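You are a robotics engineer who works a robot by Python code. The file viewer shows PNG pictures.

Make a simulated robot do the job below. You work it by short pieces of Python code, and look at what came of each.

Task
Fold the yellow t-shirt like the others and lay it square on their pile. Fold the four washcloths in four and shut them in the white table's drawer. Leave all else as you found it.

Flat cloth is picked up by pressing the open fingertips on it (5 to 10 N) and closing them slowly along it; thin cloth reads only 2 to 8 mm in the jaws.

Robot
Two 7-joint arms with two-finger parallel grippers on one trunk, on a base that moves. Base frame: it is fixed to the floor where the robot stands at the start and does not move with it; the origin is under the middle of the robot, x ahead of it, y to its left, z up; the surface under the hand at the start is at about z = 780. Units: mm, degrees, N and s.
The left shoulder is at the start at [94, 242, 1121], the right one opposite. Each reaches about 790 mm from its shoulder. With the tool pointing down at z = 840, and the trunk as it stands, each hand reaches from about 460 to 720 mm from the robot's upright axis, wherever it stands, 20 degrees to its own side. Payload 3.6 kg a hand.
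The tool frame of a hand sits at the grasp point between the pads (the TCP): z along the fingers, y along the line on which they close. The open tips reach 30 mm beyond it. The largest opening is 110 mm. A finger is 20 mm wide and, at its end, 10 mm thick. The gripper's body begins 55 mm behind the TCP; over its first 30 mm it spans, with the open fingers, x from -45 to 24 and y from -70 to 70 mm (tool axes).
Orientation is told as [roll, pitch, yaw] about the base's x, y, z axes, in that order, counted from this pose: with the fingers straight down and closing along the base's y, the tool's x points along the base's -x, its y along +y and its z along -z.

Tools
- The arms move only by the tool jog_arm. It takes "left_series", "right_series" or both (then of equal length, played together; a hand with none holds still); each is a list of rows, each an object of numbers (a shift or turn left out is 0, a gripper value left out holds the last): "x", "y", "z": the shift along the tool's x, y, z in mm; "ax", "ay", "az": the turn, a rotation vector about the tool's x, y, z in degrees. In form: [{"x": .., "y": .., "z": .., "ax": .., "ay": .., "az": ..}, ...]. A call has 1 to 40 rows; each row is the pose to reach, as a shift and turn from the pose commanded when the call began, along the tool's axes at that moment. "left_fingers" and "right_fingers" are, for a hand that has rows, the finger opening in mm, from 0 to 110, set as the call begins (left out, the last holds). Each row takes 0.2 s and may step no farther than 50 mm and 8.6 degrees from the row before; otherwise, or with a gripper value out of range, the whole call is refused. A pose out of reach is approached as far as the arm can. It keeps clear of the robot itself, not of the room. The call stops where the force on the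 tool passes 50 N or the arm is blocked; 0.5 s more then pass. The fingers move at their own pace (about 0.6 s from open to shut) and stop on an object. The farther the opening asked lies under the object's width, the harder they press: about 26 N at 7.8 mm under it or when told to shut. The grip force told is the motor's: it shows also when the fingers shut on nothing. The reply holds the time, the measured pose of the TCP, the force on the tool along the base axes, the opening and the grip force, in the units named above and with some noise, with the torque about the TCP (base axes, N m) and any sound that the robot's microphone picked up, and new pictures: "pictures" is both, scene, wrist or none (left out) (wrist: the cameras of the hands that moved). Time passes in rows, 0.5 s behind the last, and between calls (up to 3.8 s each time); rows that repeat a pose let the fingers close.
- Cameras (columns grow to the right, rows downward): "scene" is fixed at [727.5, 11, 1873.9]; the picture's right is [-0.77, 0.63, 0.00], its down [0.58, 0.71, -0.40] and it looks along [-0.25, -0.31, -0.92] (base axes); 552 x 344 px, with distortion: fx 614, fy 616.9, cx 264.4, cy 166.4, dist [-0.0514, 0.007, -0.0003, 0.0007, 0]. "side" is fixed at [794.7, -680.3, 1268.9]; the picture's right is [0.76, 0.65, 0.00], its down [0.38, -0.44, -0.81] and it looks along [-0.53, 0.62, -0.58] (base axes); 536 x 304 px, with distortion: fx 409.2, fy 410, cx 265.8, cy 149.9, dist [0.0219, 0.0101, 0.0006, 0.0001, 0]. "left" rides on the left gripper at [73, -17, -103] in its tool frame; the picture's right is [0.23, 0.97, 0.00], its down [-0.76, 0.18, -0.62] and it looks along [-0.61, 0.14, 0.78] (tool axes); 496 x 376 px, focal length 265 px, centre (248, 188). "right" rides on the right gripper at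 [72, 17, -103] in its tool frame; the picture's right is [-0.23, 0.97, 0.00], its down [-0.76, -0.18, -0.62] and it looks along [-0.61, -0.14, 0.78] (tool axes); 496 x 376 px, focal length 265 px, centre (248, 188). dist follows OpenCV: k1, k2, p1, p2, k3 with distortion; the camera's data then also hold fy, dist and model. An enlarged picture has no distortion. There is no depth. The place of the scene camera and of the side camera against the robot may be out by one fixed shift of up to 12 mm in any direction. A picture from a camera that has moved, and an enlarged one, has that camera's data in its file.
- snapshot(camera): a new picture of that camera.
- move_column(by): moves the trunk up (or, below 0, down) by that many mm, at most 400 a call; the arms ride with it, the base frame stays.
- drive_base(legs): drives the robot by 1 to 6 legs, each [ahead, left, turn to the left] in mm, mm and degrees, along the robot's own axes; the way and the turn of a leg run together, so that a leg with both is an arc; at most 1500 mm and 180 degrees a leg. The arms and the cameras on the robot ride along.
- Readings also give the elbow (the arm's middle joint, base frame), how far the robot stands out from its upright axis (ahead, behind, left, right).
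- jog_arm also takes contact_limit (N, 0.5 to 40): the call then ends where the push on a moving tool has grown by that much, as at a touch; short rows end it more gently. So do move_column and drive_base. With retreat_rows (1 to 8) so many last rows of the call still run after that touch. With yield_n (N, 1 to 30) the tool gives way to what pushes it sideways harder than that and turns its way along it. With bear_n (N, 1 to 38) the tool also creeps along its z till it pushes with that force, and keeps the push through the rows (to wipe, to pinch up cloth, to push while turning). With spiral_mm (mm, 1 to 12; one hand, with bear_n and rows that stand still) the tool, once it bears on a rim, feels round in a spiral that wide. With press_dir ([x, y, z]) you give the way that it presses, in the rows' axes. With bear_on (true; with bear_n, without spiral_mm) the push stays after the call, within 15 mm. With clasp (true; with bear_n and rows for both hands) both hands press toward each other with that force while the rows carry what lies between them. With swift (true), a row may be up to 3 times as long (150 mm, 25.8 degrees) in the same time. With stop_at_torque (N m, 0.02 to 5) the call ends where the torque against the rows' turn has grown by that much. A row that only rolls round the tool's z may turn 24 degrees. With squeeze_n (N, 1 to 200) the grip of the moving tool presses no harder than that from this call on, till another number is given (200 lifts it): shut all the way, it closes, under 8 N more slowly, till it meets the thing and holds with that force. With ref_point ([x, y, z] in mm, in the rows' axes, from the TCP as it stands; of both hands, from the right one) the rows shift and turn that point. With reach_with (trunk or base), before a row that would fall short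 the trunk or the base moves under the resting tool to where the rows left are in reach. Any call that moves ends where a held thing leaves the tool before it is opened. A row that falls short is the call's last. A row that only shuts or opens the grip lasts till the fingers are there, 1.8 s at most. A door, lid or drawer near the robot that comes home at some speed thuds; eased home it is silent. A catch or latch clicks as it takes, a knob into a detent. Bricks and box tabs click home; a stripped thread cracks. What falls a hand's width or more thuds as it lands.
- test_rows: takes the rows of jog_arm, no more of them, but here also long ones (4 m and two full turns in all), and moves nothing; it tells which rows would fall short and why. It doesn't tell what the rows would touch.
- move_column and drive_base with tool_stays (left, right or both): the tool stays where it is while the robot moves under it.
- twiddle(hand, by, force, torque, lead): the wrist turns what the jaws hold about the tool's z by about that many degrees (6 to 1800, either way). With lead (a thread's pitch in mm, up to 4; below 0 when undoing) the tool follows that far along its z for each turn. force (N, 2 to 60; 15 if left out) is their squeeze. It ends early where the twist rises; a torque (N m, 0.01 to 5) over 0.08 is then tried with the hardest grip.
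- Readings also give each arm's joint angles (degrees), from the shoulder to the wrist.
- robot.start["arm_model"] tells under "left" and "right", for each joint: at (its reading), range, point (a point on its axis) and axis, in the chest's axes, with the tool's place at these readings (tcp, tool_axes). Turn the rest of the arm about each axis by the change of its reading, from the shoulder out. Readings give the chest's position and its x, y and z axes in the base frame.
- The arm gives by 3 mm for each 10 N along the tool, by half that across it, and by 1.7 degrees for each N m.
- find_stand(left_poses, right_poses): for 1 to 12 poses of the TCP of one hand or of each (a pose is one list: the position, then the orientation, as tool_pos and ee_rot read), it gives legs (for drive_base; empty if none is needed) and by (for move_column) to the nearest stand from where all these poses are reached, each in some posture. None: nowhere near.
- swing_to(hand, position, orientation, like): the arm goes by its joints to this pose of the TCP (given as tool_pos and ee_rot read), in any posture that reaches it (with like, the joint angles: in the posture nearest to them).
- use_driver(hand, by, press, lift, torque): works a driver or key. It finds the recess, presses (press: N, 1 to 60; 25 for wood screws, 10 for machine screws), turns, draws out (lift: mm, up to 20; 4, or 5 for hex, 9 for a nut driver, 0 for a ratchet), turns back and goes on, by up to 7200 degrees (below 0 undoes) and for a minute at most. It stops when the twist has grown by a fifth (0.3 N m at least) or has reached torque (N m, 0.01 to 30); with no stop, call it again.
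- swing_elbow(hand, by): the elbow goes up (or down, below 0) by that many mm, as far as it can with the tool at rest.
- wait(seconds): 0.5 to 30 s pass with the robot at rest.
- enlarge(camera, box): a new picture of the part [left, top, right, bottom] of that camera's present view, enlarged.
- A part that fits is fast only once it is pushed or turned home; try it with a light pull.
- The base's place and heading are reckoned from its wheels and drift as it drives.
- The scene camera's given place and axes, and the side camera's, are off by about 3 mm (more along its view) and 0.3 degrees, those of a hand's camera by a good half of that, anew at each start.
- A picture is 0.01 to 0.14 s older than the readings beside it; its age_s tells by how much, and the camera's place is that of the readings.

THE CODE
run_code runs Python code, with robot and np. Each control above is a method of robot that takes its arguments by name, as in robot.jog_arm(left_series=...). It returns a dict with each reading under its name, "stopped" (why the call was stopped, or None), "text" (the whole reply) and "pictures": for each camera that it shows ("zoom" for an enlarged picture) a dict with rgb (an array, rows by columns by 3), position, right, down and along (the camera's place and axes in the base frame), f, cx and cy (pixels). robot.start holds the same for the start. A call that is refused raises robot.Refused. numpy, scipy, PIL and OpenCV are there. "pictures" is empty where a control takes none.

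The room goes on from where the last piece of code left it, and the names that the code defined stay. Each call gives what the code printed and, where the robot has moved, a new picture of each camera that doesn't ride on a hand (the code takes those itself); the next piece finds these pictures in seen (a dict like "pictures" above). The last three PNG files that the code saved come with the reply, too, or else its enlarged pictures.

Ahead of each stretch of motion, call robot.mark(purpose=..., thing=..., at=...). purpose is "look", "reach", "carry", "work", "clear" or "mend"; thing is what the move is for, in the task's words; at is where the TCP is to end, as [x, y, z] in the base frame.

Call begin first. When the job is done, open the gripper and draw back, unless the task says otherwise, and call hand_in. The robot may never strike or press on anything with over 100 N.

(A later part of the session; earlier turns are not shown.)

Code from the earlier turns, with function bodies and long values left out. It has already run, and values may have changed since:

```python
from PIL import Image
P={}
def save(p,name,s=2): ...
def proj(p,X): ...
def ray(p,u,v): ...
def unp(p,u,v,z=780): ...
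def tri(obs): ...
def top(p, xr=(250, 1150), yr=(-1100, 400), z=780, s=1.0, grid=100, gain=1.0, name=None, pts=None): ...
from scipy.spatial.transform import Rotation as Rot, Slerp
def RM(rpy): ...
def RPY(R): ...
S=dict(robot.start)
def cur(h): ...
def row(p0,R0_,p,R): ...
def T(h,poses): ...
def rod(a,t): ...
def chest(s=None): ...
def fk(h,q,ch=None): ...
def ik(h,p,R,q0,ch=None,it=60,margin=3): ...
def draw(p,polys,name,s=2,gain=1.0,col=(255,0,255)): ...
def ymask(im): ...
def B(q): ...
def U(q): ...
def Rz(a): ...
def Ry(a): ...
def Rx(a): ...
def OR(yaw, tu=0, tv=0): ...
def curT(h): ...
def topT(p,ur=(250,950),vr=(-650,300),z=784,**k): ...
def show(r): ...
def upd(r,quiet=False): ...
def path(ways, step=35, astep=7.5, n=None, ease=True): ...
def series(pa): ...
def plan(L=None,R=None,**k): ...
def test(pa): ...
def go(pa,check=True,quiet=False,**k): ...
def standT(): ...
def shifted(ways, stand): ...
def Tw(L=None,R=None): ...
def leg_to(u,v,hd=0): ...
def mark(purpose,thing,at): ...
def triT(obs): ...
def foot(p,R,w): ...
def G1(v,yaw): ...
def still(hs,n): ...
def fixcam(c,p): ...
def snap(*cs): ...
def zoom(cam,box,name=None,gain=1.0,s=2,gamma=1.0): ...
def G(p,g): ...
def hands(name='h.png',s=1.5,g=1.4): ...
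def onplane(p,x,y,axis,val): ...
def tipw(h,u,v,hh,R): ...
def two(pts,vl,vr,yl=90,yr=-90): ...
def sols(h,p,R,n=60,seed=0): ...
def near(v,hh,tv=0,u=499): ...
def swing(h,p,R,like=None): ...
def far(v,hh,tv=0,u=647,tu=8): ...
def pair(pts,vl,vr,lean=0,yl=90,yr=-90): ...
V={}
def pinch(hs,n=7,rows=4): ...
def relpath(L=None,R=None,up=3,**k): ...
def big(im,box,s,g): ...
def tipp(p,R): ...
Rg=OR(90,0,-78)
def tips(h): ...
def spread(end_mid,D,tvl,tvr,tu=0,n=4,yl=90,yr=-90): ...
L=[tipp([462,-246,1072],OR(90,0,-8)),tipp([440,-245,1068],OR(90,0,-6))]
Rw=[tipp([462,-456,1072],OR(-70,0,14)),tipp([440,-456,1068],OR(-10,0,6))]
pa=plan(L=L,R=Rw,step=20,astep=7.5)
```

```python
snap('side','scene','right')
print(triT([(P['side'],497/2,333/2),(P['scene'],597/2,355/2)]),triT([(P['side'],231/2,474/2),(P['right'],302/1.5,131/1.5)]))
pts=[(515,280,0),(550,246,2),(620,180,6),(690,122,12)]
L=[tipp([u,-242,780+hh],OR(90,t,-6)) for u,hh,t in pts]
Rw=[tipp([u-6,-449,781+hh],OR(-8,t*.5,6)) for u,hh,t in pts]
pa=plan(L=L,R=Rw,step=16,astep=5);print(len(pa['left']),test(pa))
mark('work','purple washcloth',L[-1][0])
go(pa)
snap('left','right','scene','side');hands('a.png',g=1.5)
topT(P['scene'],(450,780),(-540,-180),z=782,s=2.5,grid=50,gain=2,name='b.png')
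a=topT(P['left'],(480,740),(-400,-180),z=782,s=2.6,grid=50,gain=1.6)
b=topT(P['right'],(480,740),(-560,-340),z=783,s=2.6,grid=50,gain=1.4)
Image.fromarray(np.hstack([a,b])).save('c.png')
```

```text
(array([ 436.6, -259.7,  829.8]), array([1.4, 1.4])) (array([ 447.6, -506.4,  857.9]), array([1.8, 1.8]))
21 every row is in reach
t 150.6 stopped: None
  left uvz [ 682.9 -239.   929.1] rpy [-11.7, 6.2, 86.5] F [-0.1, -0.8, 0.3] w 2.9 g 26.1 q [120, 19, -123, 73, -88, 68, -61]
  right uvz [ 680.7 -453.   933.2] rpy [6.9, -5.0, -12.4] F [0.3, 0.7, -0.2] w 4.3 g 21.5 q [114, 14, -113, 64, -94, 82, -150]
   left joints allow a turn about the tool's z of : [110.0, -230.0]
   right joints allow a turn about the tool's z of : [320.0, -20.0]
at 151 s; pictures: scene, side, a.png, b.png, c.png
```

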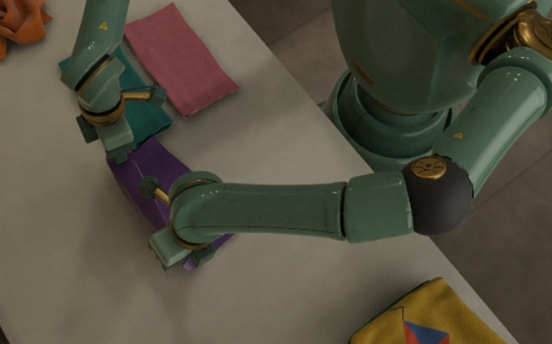

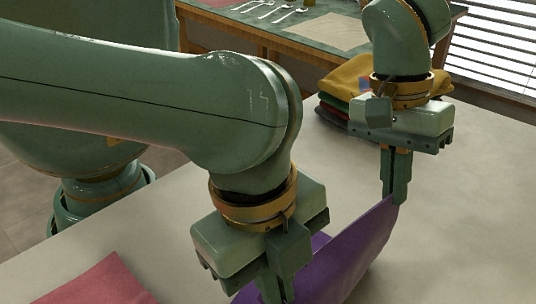

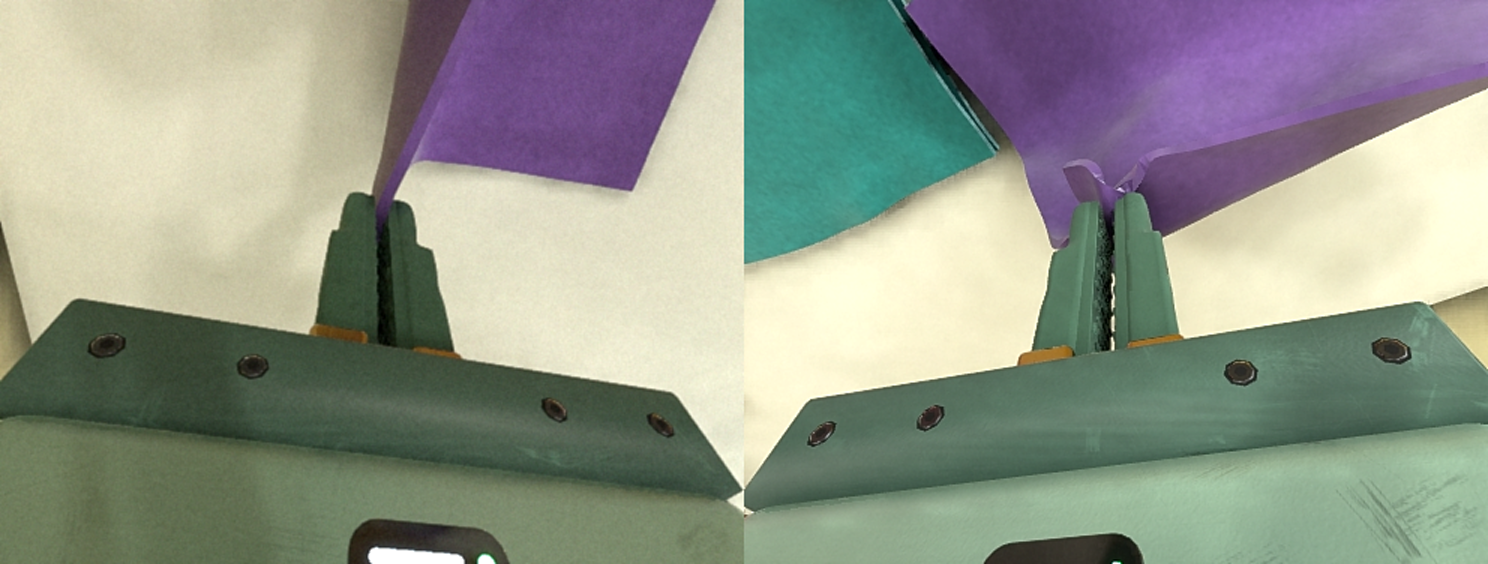

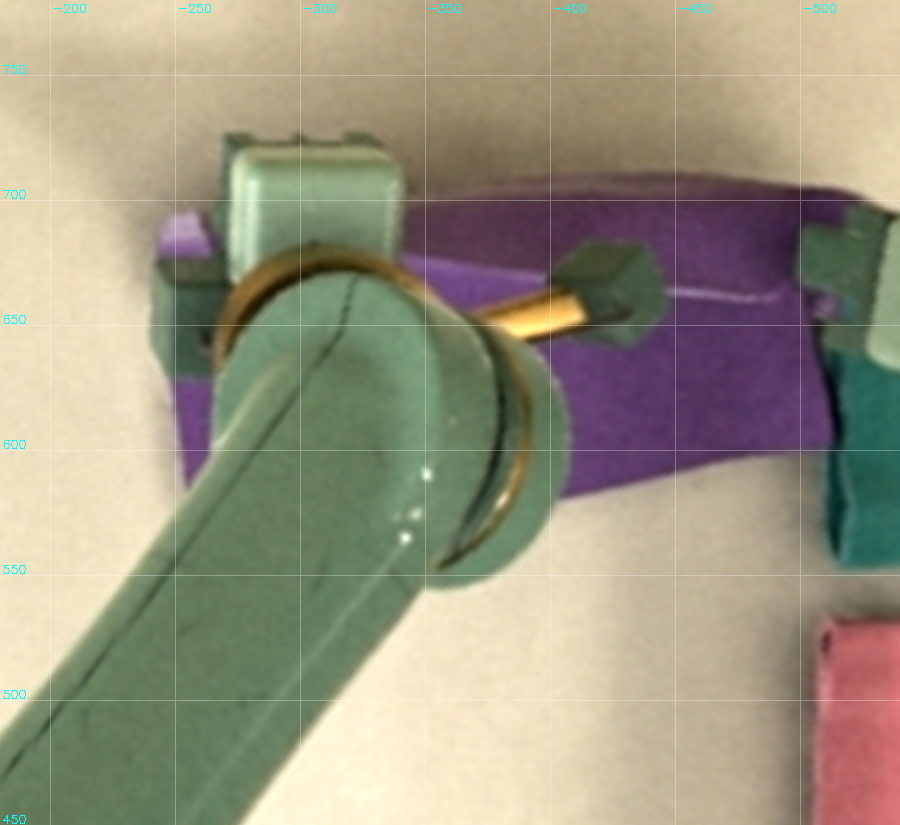

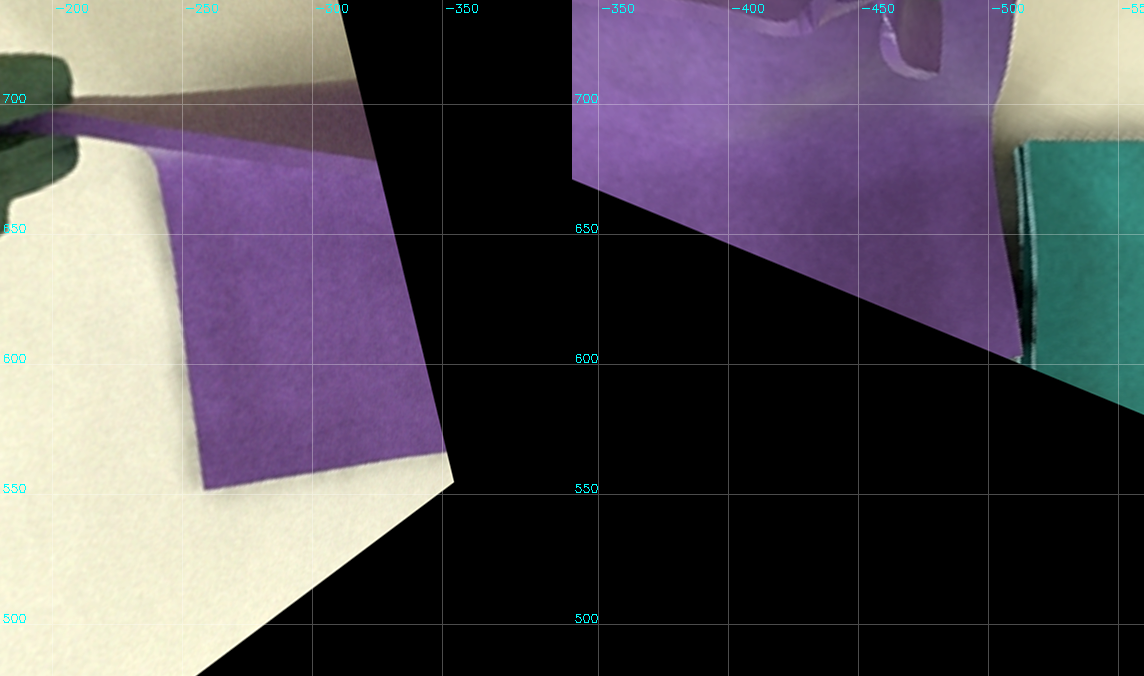

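```python
e=np.array([.192,-.981,0]);nn=np.array([.981,.192,0]);cL=np.array([552,-258,0.])
def ORc(yaw,t,rot): return Rz(rot)@OR(yaw,t)
L=[];Rw=[]
for (nl,hl,tl),(nr,hr,tr) in [((130,116,16),(119,110,7)),((75,66,27),(72,62,8)),((32,24,34),(34,20,8)),((15,13,35),(19,8,8))]:
    L.append(tipp(cL+11*e+nl*nn+[0,0,780+hl],ORc(90,tl,11)))
    Rw.append(tipp(cL+217*e+nr*nn+[0,0,782+hr],ORc(-12,tr,11)))
pa=plan(L=L,R=Rw,step=13,astep=5);print(len(pa['left']),test(pa))
mark('work','purple washcloth',L[-1][0])
go(pa)
snap('left','right','scene','side');hands('a.png',g=1.5)
topT(P['scene'],(450,780),(-540,-180),z=786,s=2.5,grid=50,gain=2,name='b.png')
zs=zoom('side',[190,200,390,304],'c.png',1.8)
```

```text
17 every row is in reach
t 154.6 stopped: None
  left uvz [ 551.7 -268.6  818. ] rpy [-34.9, 0.0, 97.3] F [-0.1, -0.3, 0.0] w 2.9 g 26.0 q [116, 11, -136, 113, -151, 75, 20]
  right uvz [ 608.8 -468.5  820.2] rpy [1.5, -8.0, -4.4] F [0.7, 0.5, 1.2] w 4.3 g 21.1 q [108, 20, -120, 86, -108, 68, -131]
   left joints allow a turn about the tool's z of : [200.0, -170.0]
   right joints allow a turn about the tool's z of : [330.0, -40.0]
at 155 s; pictures: scene, side, a.png, b.png, c.png
```

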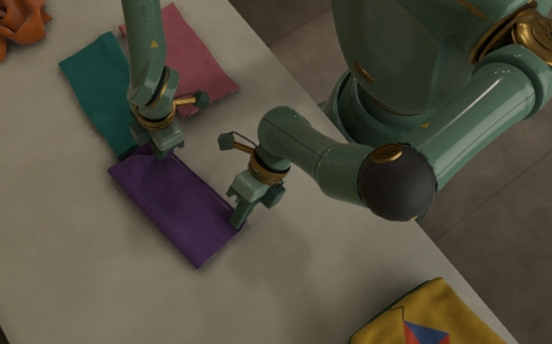

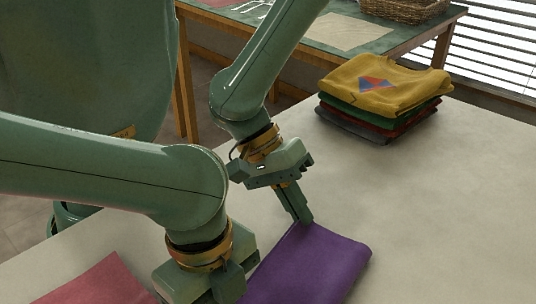

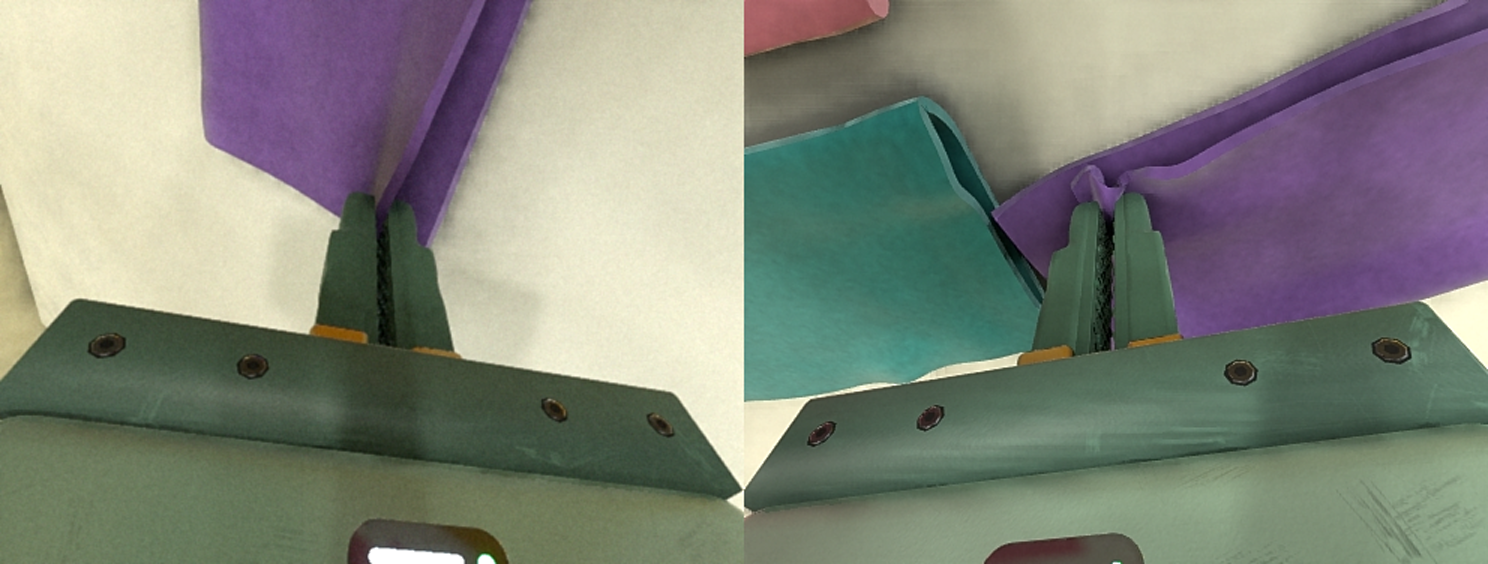

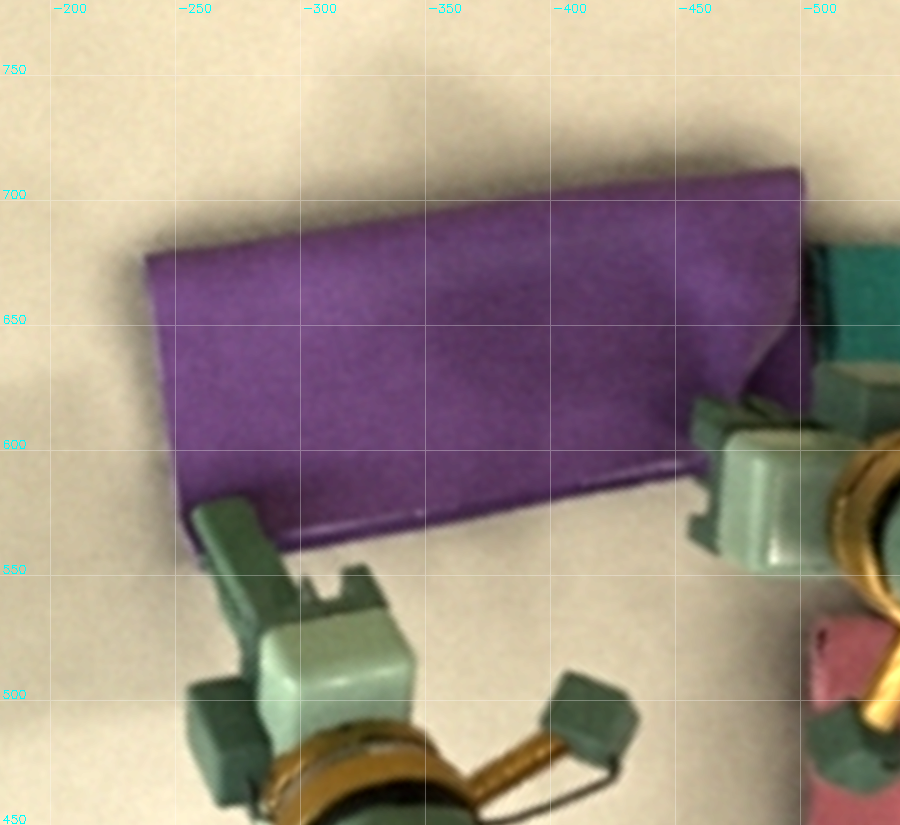

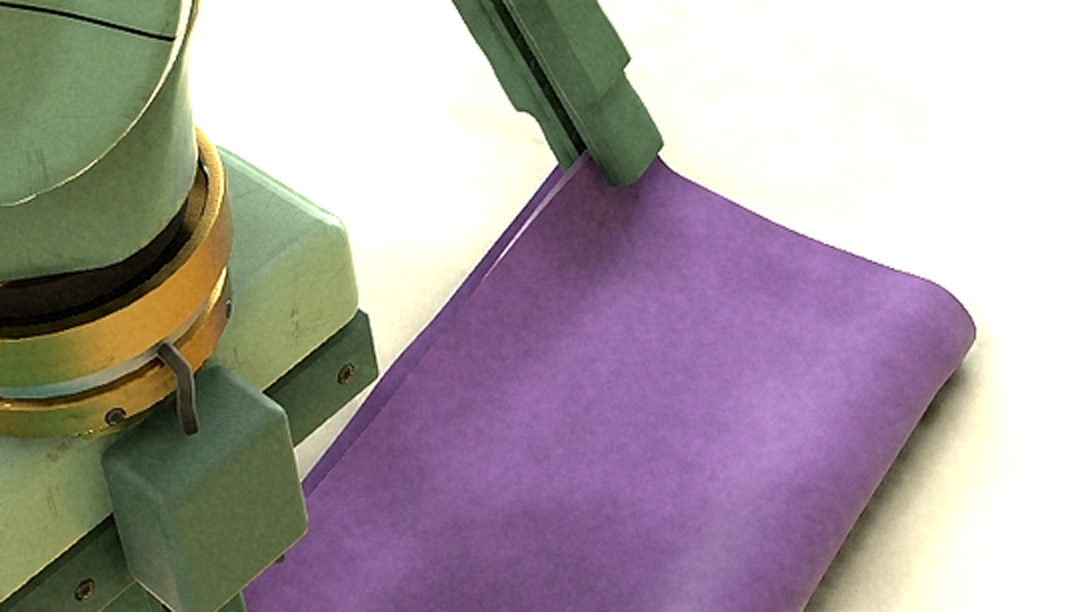

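```python
pl,Rl=curT('left');pr,Rr_=curT('right')
L=[(pl-3*nn+[0,0,4],Rl),(pl-12*nn+[0,0,22],Rl),tipp([535,-272,850],ORc(90,22,8))]
Rw=[(pr+6*e+[0,0,3],Rr_),(pr+13*e+[0,0,12],Rr_),tipp([612,-484,850],ORc(-14,6,11))]
pa=relpath(L,Rw,up=2,step=16);print(test(pa))
mark('clear','purple washcloth',Rw[-1][0])
go(pa,left_fingers=18,right_fingers=32)
snap('left','right','scene','side');hands('a.png',g=1.5)
zc=zoom('scene',[90,120,270,280],'b.png',2.2)
```

```text
every row is in reach
t 156.4 stopped: None
  left uvz [ 523.8 -273.9  877.5] rpy [-22.4, 0.1, 94.8] F [0.0, 0.2, 0.0] w 17.6 g 0.1 q [124, 18, -128, 117, -128, 71, 4]
  right uvz [ 608.5 -484.8  879.3] rpy [1.6, -5.9, -6.8] F [0.4, 0.2, -0.2] w 32.0 g 0.0 q [114, 24, -118, 89, -103, 75, -136]
   left joints allow a turn about the tool's z of : [190.0, -200.0]
   right joints allow a turn about the tool's z of : [340.0, -30.0]
at 156 s; pictures: scene, side, a.png, b.png
```

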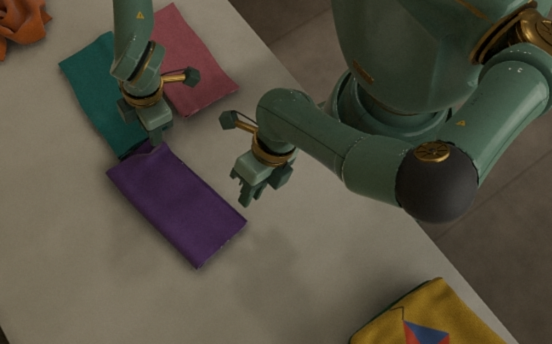

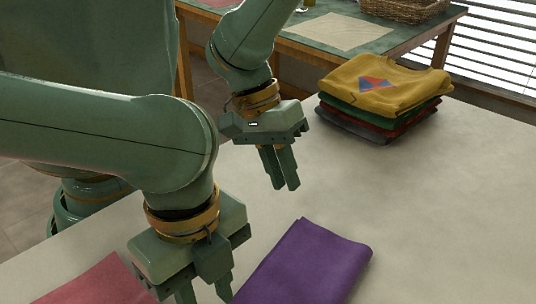

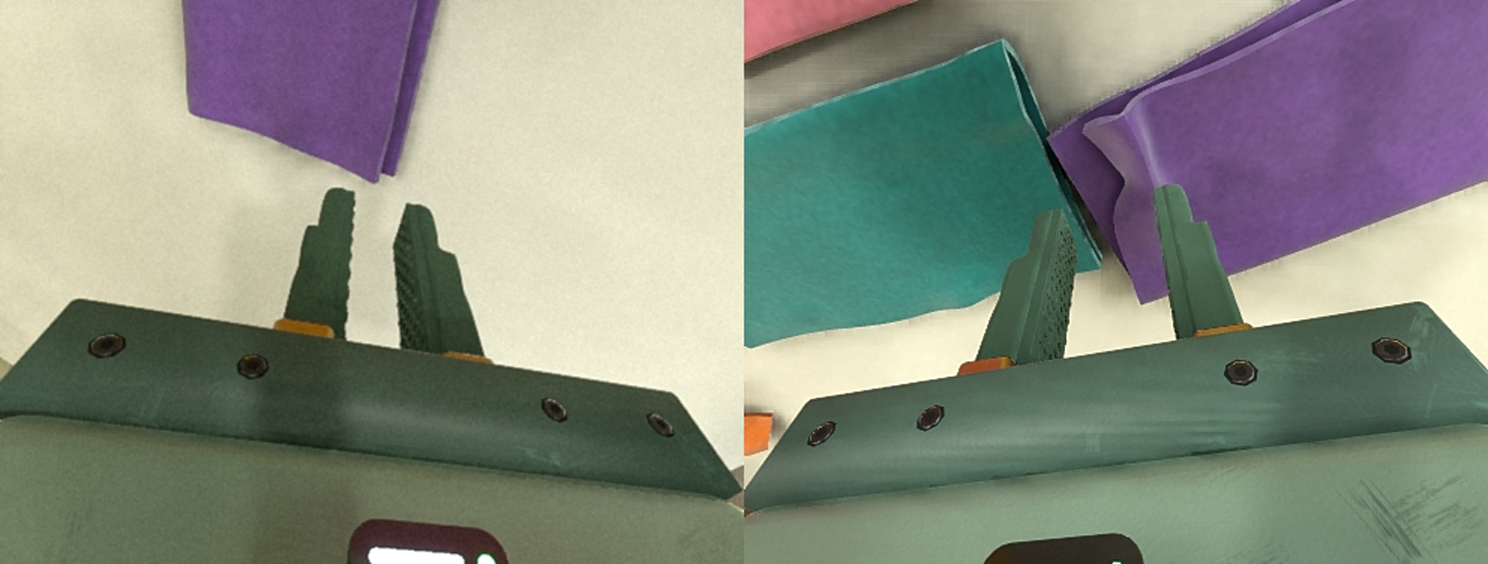

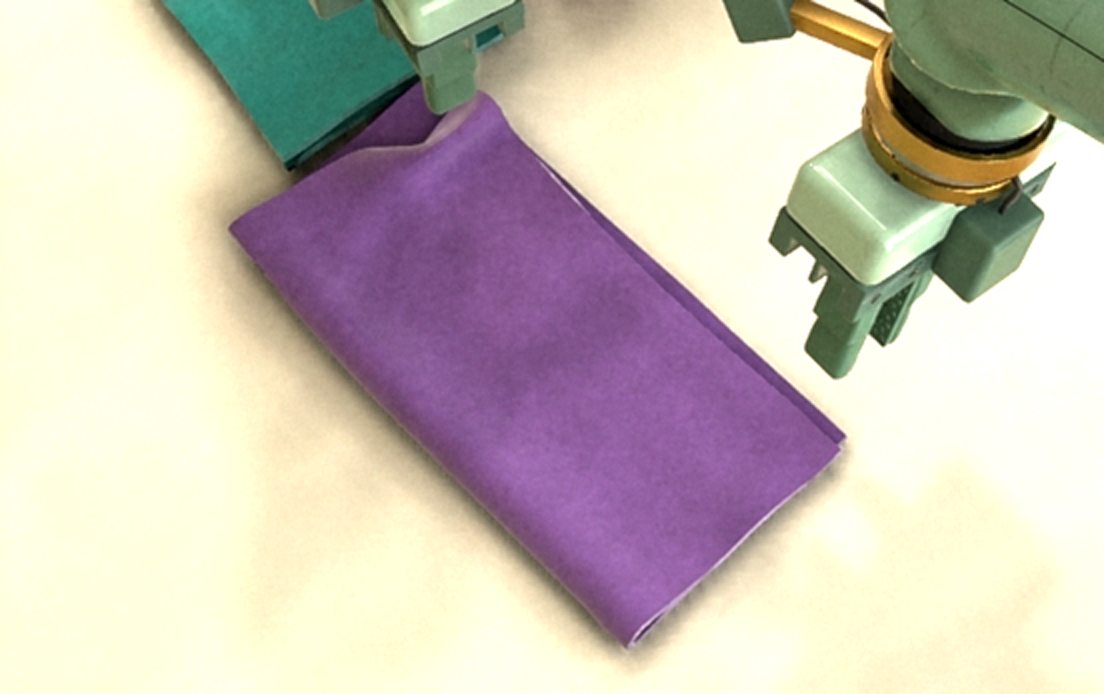

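```python
st=(100,-715,0)
tgt=tipw('right',752,-985,125,OR(-92))
Rw=[tipw('right',640,-540,115,OR(-40,3))]+shifted([tgt],st)
L=[([525,-240,940],OR(92,10,-25)),([520,-195,1000],OR(90,0,-75))]
pa=plan(L=L,R=Rw,step=36,astep=8);print(len(pa['left']),test(pa),Rw[-1][0])
mark('reach','orange washcloth',tgt[0])
go(pa,left_fingers=26,right_fingers=31,quiet=True)
print(S['stands out'],U(S['right_elbow']).round())
r=upd(robot.drive_base(legs=[leg_to(96,-712,0)]));print(standT())
snap('right','left');V['R7']=P['right']
V['oR7']=zoom('right',[110,0,400,220],'a.png',1.4,s=2.4)
topT(P['right'],(620,840),(-1080,-880),z=788,s=4.5,grid=20,gain=1.4,name='b.png');
```

```text
13 every row is in reach [ 691.39987112 -630.3909679   937.5       ]
[710.0, 300.0, 580.0, 430.0] [ 422. -721. 1175.]
t 161.8 stopped: None
  left uvz [ 578.9 -548.1 1000.2] rpy [0.9, 74.9, 86.7] F [0.1, -0.5, -0.3] w 25.9 g 0.1 q [90, 66, -89, 106, -36, 57, -102]
  right uvz [ 746.7 -984.4  937.8] rpy [-0.3, -0.2, -95.6] F [0.2, 0.5, 0.1] w 32.0 g 0.1 q [115, 27, -119, 56, -96, 94, -93]
(array([  96.13481137, -711.41247392,    0.        ]), np.float64(-0.5499999999999998))
at 162 s; pictures: scene, side, a.png, b.png
```

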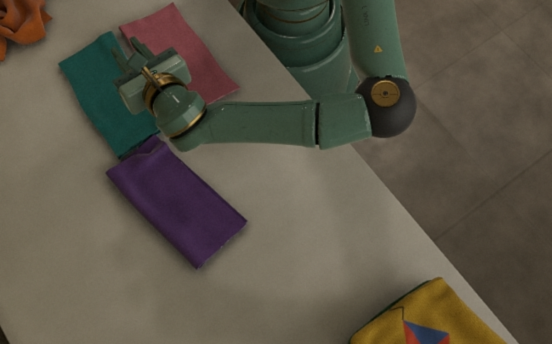

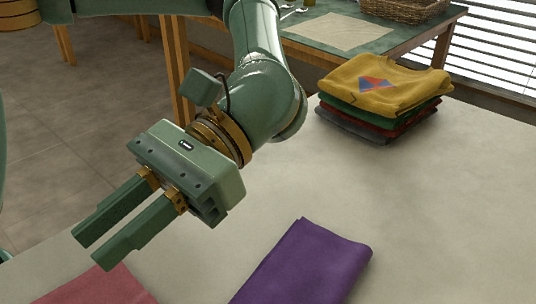

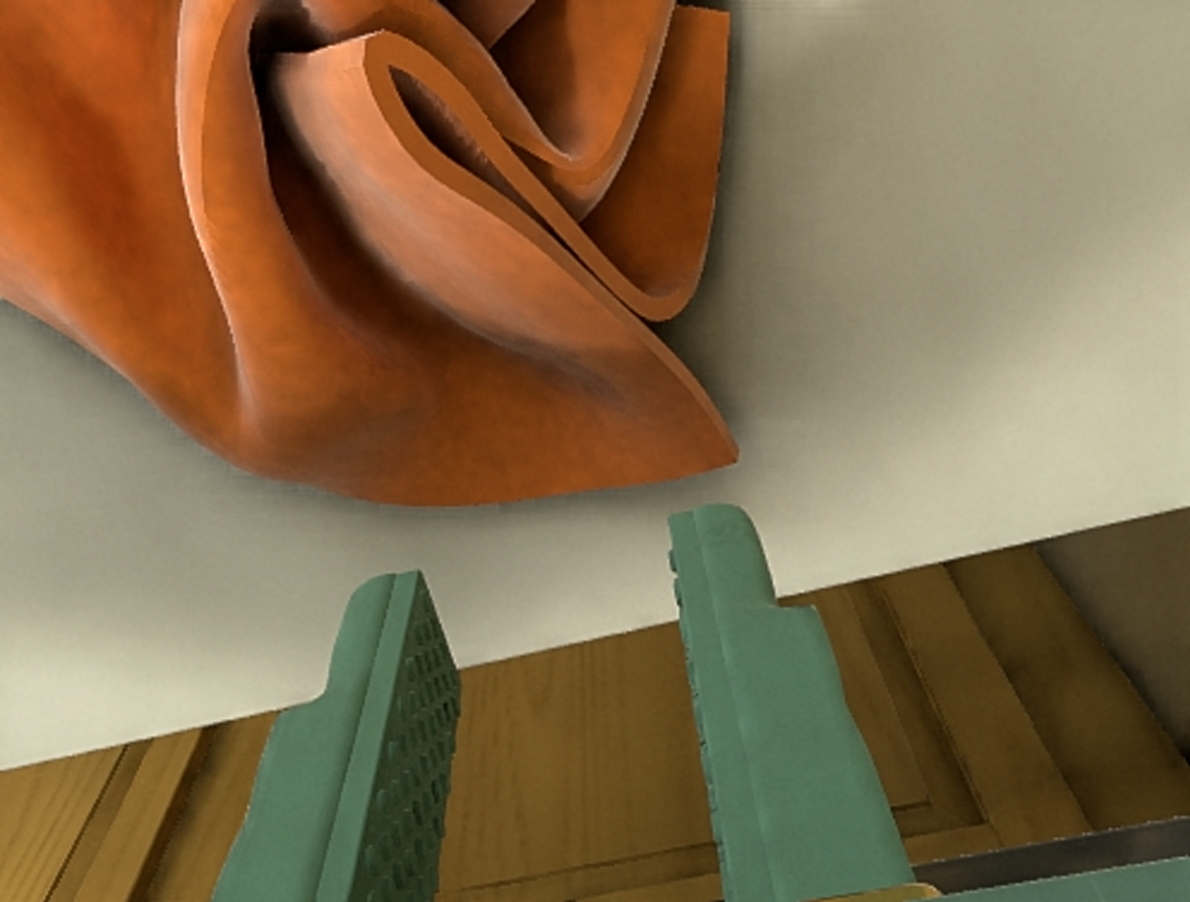

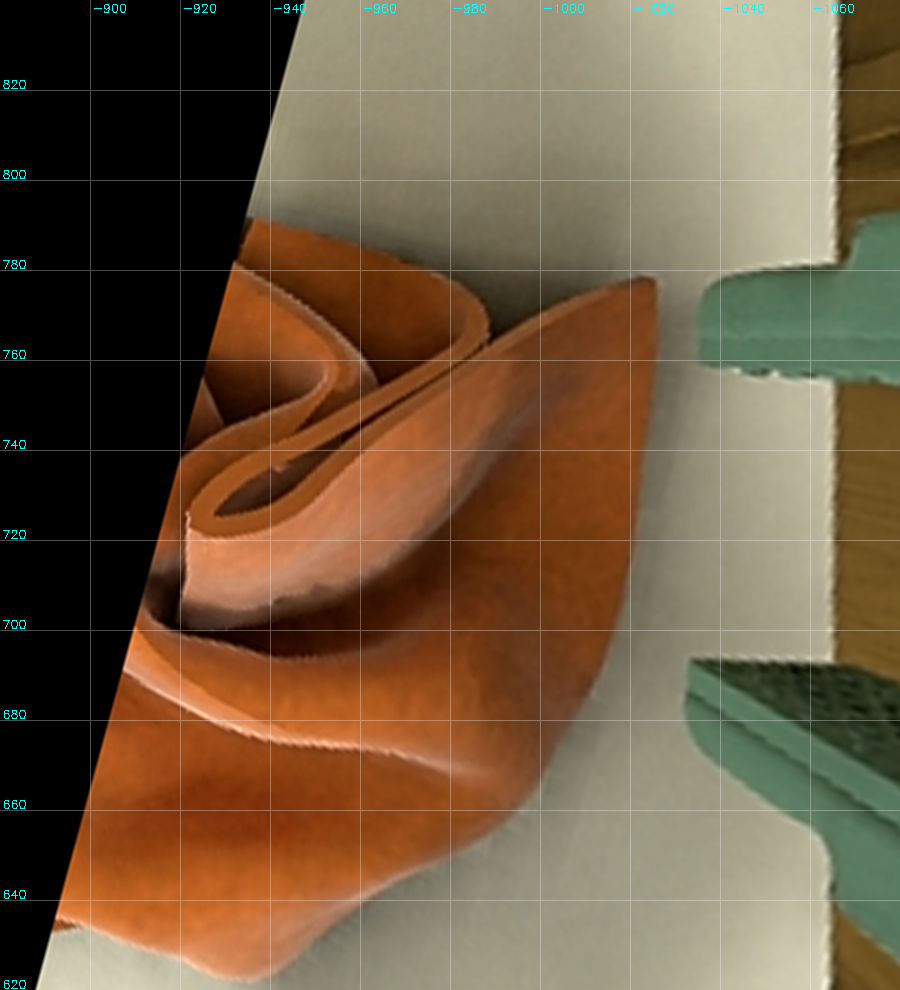

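```python
def curve_tri(pa_,pt,pb,poly):
    poly=np.array(poly,float);best=None
    for i in range(len(poly)-1):
        for s in np.linspace(0,1,40):
            q=poly[i]*(1-s)+poly[i+1]*s
            X,e_=tri([(pa_,pt[0],pt[1]),(pb,q[0],q[1])])
            if best is None or e_[0]<best[1]:best=(X,e_[0])
    return U(best[0]).round(1),round(best[1],1)
print('C',triT([(V['oR7'],738/2.4,458/2.4),(V['oR4'],834/2.4,846/2.4)]),triT([(V['oR7'],738/2.4,458/2.4),(V['oL3'],157/2,615/2)]))
print('loop',triT([(V['oR7'],380/2.4,35/2.4),(V['oR4'],748/2.4,545/2.4)]))
poly4=np.array([(834,846),(828,780),(815,735),(790,690),(760,640),(738,615),(738,570)])/2.4
poly3=np.array([(157,615),(215,625),(300,650),(400,663),(508,675)])/2
for q in [(715,415),(690,378),(650,335),(560,240)]:
    q=np.array(q)/2.4;print(curve_tri(V['oR7'],q,V['oR4'],poly4),curve_tri(V['oR7'],q,V['oL3'],poly3))
```

```text
C (array([  777.6, -1017.2,   804. ]), array([0.4, 0.4])) (array([  778.4, -1019.7,   794.2]), array([2.2, 2.2]))
loop (array([ 734.8, -919.2,  840.5]), array([1.1, 1.1]))
(array([  774. , -1004.9,   807.9]), np.float64(0.0)) (array([  774.4, -1009.1,   797.3]), np.float64(0.0))
(array([ 770.2, -994. ,  812.4]), np.float64(0.1)) (array([ 770.4, -998.1,  801.1]), np.float64(0.0))
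(array([ 764.2, -981.1,  819.6]), np.float64(0.0)) (array([ 764.1, -984.6,  808.1]), np.float64(0.0))
(array([ 752.1, -958. ,  827.8]), np.float64(0.0)) (array([ 751.6, -959.8,  819.6]), np.float64(0.1))
at 162 s; pictures: none, as the robot has not moved
```

```python
Rw=[tipw('right',765,-1006,60,OR(-76)),tipw('right',768,-1009,3,OR(-74))]
pa=plan(R=Rw,step=22);print(test(pa))
mark('reach','orange washcloth',Rw[-1][0])
go(pa,right_fingers=40)
z=zoom('right',[130,20,390,210],'a.png',1.4)
```

```text
every row is in reach
t 163.7 stopped: None
  left uvz [ 578.8 -549.4 1000.5] rpy [0.9, 74.9, 86.7] F [0.1, -0.1, 0.3] w 25.9 g 0.1 q [90, 66, -89, 106, -36, 57, -102]
  right uvz [  767.6 -1009.9   815. ] rpy [0.0, 0.2, -77.5] F [0.2, 0.2, 0.0] w 40.3 g 0.1 q [98, 19, -116, 34, -93, 85, -120]
   right joints allow a turn about the tool's z of : [290.0, -50.0]
at 164 s; pictures: scene, side, a.png
```

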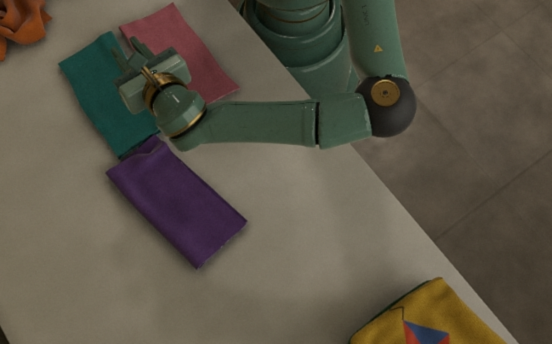

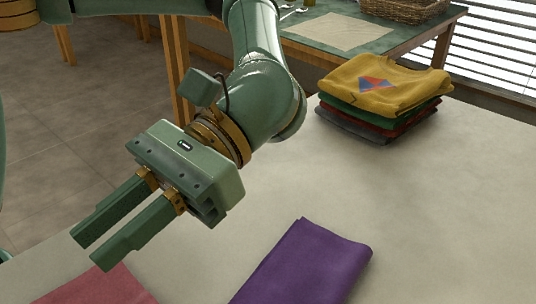

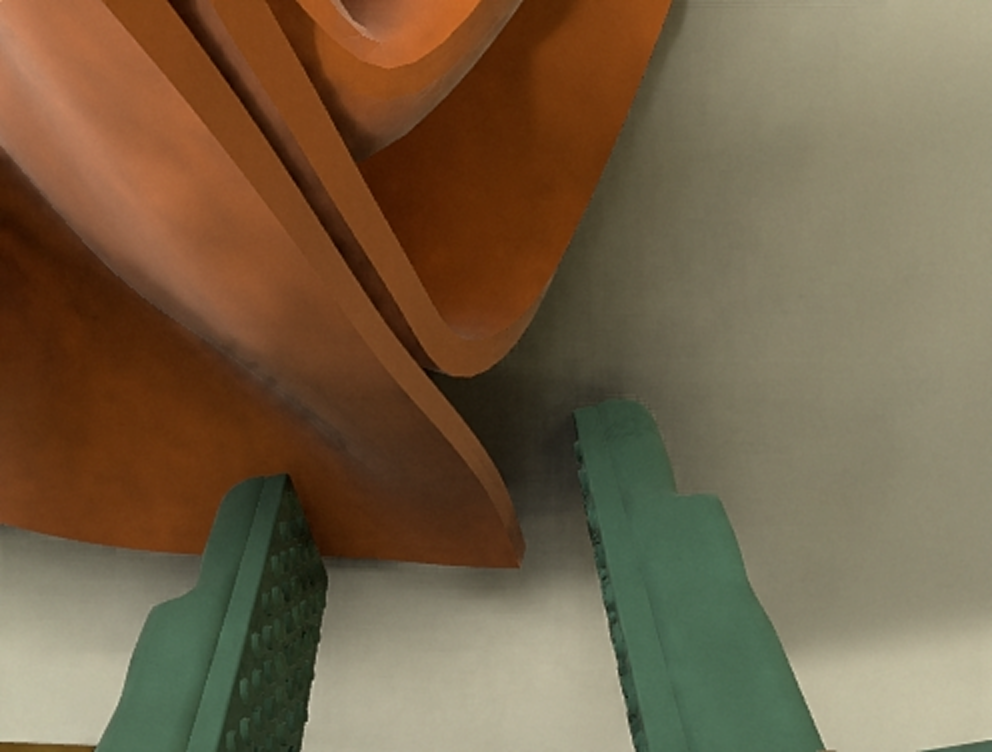

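```python
print(triT([(V['oR7'],738/2.4,458/2.4),(z,521/2,560/2)]),triT([(V['oR7'],665/2.4,320/2.4),(z,465/2,376/2)]))
mark('work','orange washcloth',curT('right')[0])
r=pinch(['right'],n=5,rows=3)
z=zoom('right',[130,20,390,210],'a.png',1.4)
```

```text
(array([  780.3, -1033.1,   768.3]), array([1.3, 1.3])) (array([ 767.9, -982.9,  806.5]), array([0.3, 0.3]))
pressed [('right', [767.7, -1009.7, 812.7], [0.0, -0.5, 5.9])]
t 166.5 stopped: None
  left uvz [ 578.6 -548.9 1000.4] rpy [0.9, 74.9, 86.7] F [-0.1, 0.1, -0.1] w 25.9 g 0.0 q [90, 66, -89, 106, -36, 57, -102]
  right uvz [  767.6 -1009.6   812.8] rpy [-0.2, 0.3, -77.3] F [0.0, 0.7, 5.2] w 10.8 g 15.9 q [97, 19, -116, 32, -93, 85, -121]
   left_mean force : [0.15, 0.06, -0.08]
   right_mean force : [-0.68, 0.19, 5.14]
   right joints allow a turn about the tool's z of : [290.0, -50.0]
at 167 s; pictures: scene, side, a.png
```

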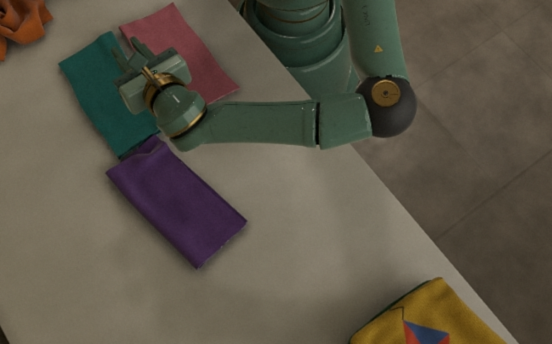

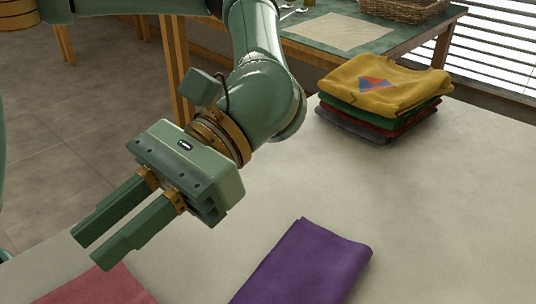

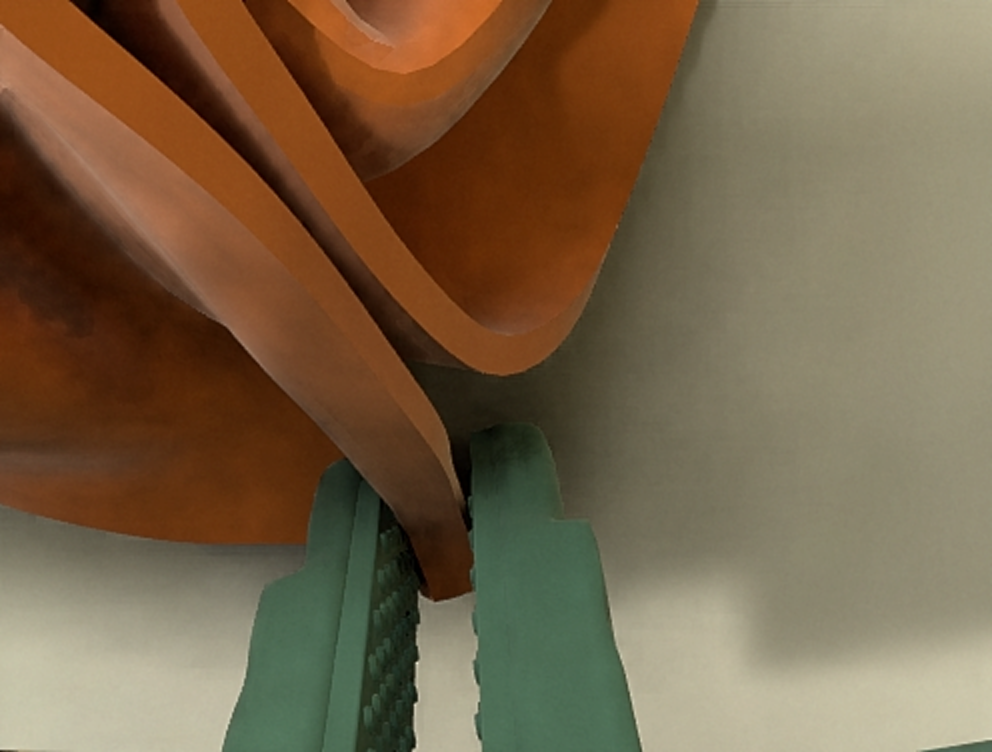

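```python
r=upd(robot.jog_arm(**still(['right'],3),right_fingers=0,squeeze_n=200))
z=zoom('right',[130,20,390,210],'a.png',1.4)
```

```text
t 167.2 stopped: None
  left uvz [ 578.6 -549.  1000.4] rpy [0.9, 74.9, 86.7] F [0.3, 0.1, -0.2] w 25.9 g 0.0 q [90, 66, -89, 106, -36, 57, -102]
  right uvz [  767.6 -1009.6   812.8] rpy [-0.2, 0.3, -77.4] F [0.2, 1.0, 5.1] w 10.8 g 16.2 q [97, 19, -116, 32, -92, 85, -121]
   left_mean force : [0.16, 0.07, -0.09]
   right_mean force : [0.07, 0.83, 5.07]
   right joints allow a turn about the tool's z of : [290.0, -50.0]
at 167 s; pictures: scene, side, a.png
```

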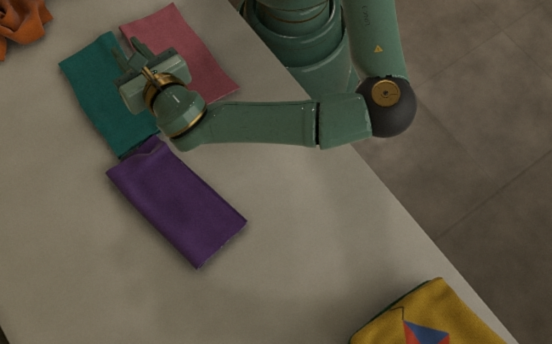

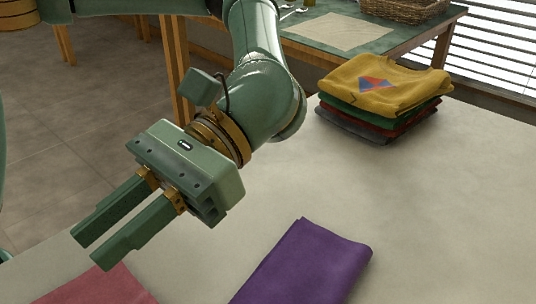

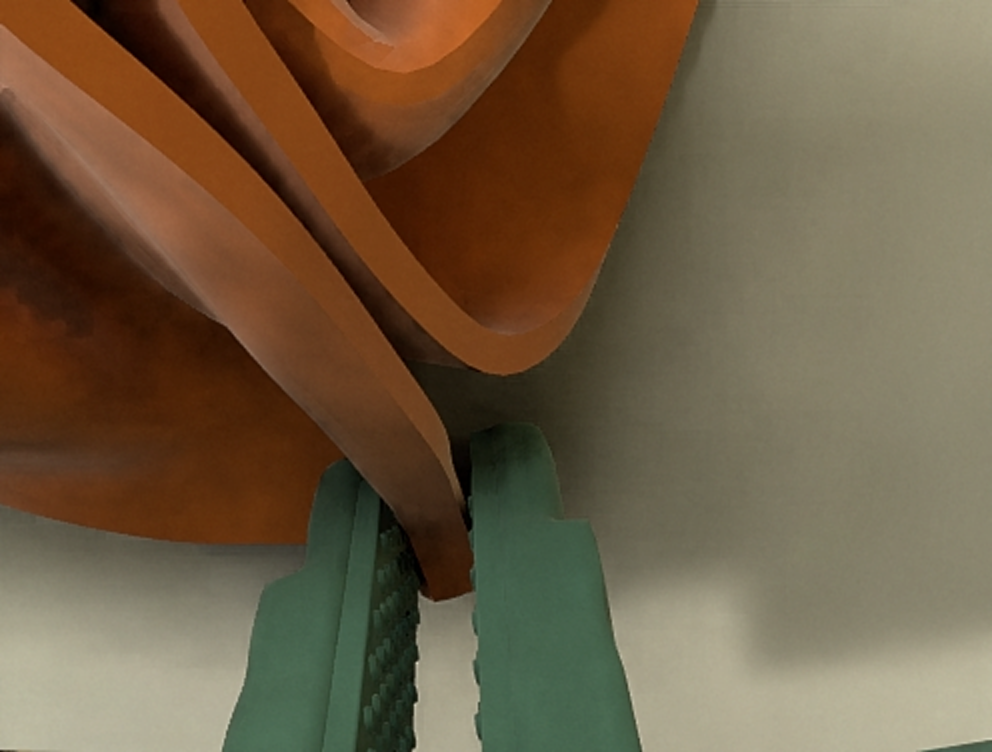

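```python
Rw=[tipw('right',762,-1003,45,OR(-78,2))]
mark('carry','orange washcloth',Rw[-1][0])
go(plan(R=Rw,step=14))
z=zoom('right',[130,20,390,210],'a.png',1.4)
```

```text
t 169.2 stopped: None
  left uvz [ 579.  -549.3 1000.4] rpy [1.0, 74.9, 86.7] F [0.4, -0.1, 0.0] w 25.9 g 0.0 q [90, 66, -89, 106, -36, 57, -102]
  right uvz [  760.8 -1002.3   855.4] rpy [2.0, -0.6, -81.5] F [-0.2, 0.3, -0.2] w 10.8 g 15.8 q [105, 26, -117, 49, -96, 84, -106]
   right joints allow a turn about the tool's z of : [280.0, -60.0]
at 169 s; pictures: scene, side, a.png
```

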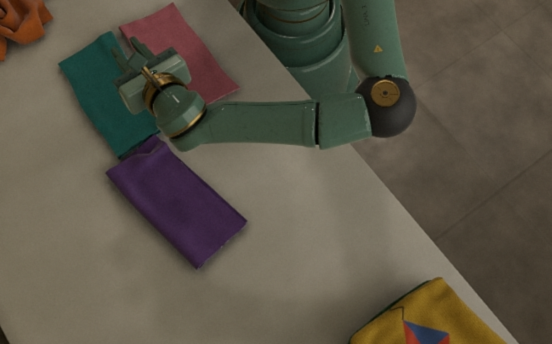

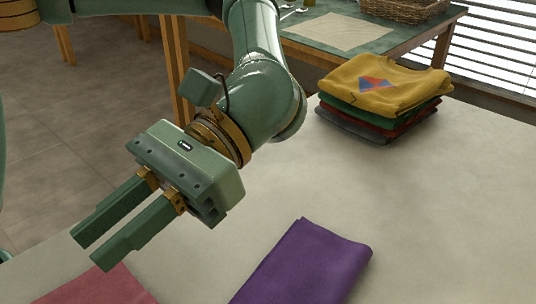

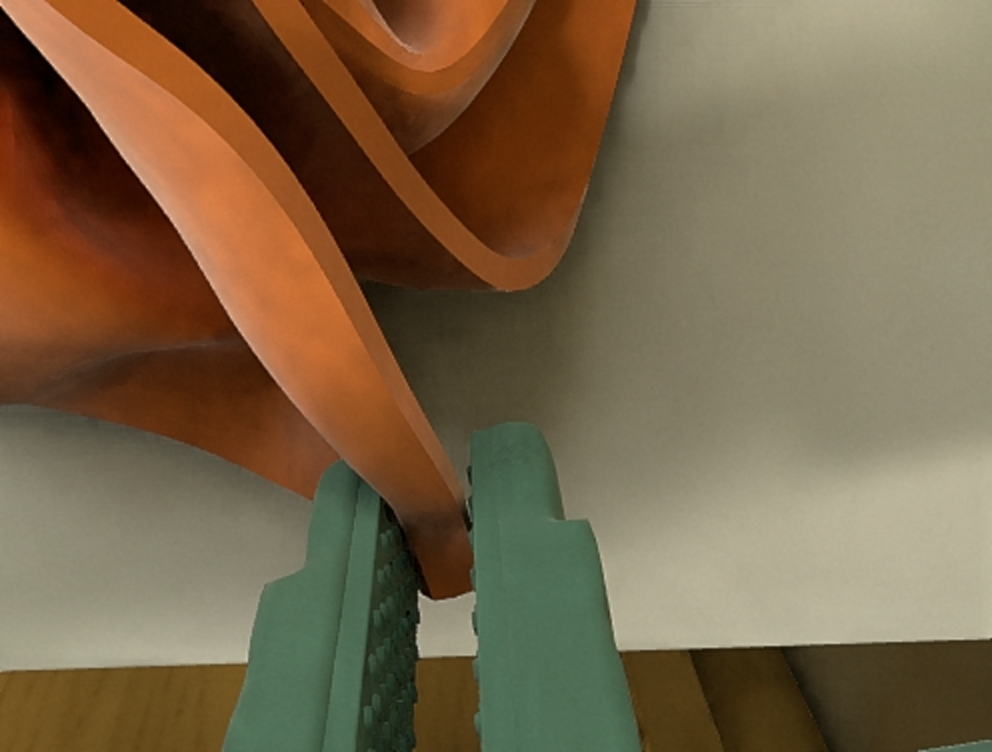

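```python
Rw=[tipw('right',735,-965,170,OR(-82,4,6)),tipw('right',700,-925,330,OR(-86,5,14)),tipw('right',605,-838,420,OR(-90,5,22))]
pa=plan(R=Rw,step=24,astep=6);print(len(pa['right']),test(pa))
mark('carry','orange washcloth',Rw[-1][0])
r=go(pa,quiet=True)
if r['stopped'] is None and r['right_gripper_width']>2:
    snap('left','right');hands('d.png')
    mark('carry','orange washcloth',[400,-490,1230])
    r=upd(robot.drive_base(legs=[leg_to(-105,-365,0)]));print(standT())
else: show(r)
snap('left','right','scene','side');hands('a.png',g=1.3);save(G(P['side'],1.5),'b.png');save(G(P['scene'],1.8),'c.png')
```

```text
20 every row is in reach
t 176.8 stopped: None
  left uvz [ 376.7 -198.4 1000.3] rpy [1.1, 74.9, 87.3] F [0.4, -0.2, -0.1] w 25.9 g 0.1 q [90, 66, -89, 106, -36, 57, -102]
  right uvz [ 401.4 -497.8 1229.2] rpy [5.0, 21.9, -93.2] F [0.1, 0.2, -0.7] w 10.4 g 15.9 q [144, 35, -100, 84, -81, 106, -70]
(array([-105.53691388, -364.43409529,    0.        ]), np.float64(-0.15000000000000036))
at 177 s; pictures: scene, side, a.png, b.png, c.png
```

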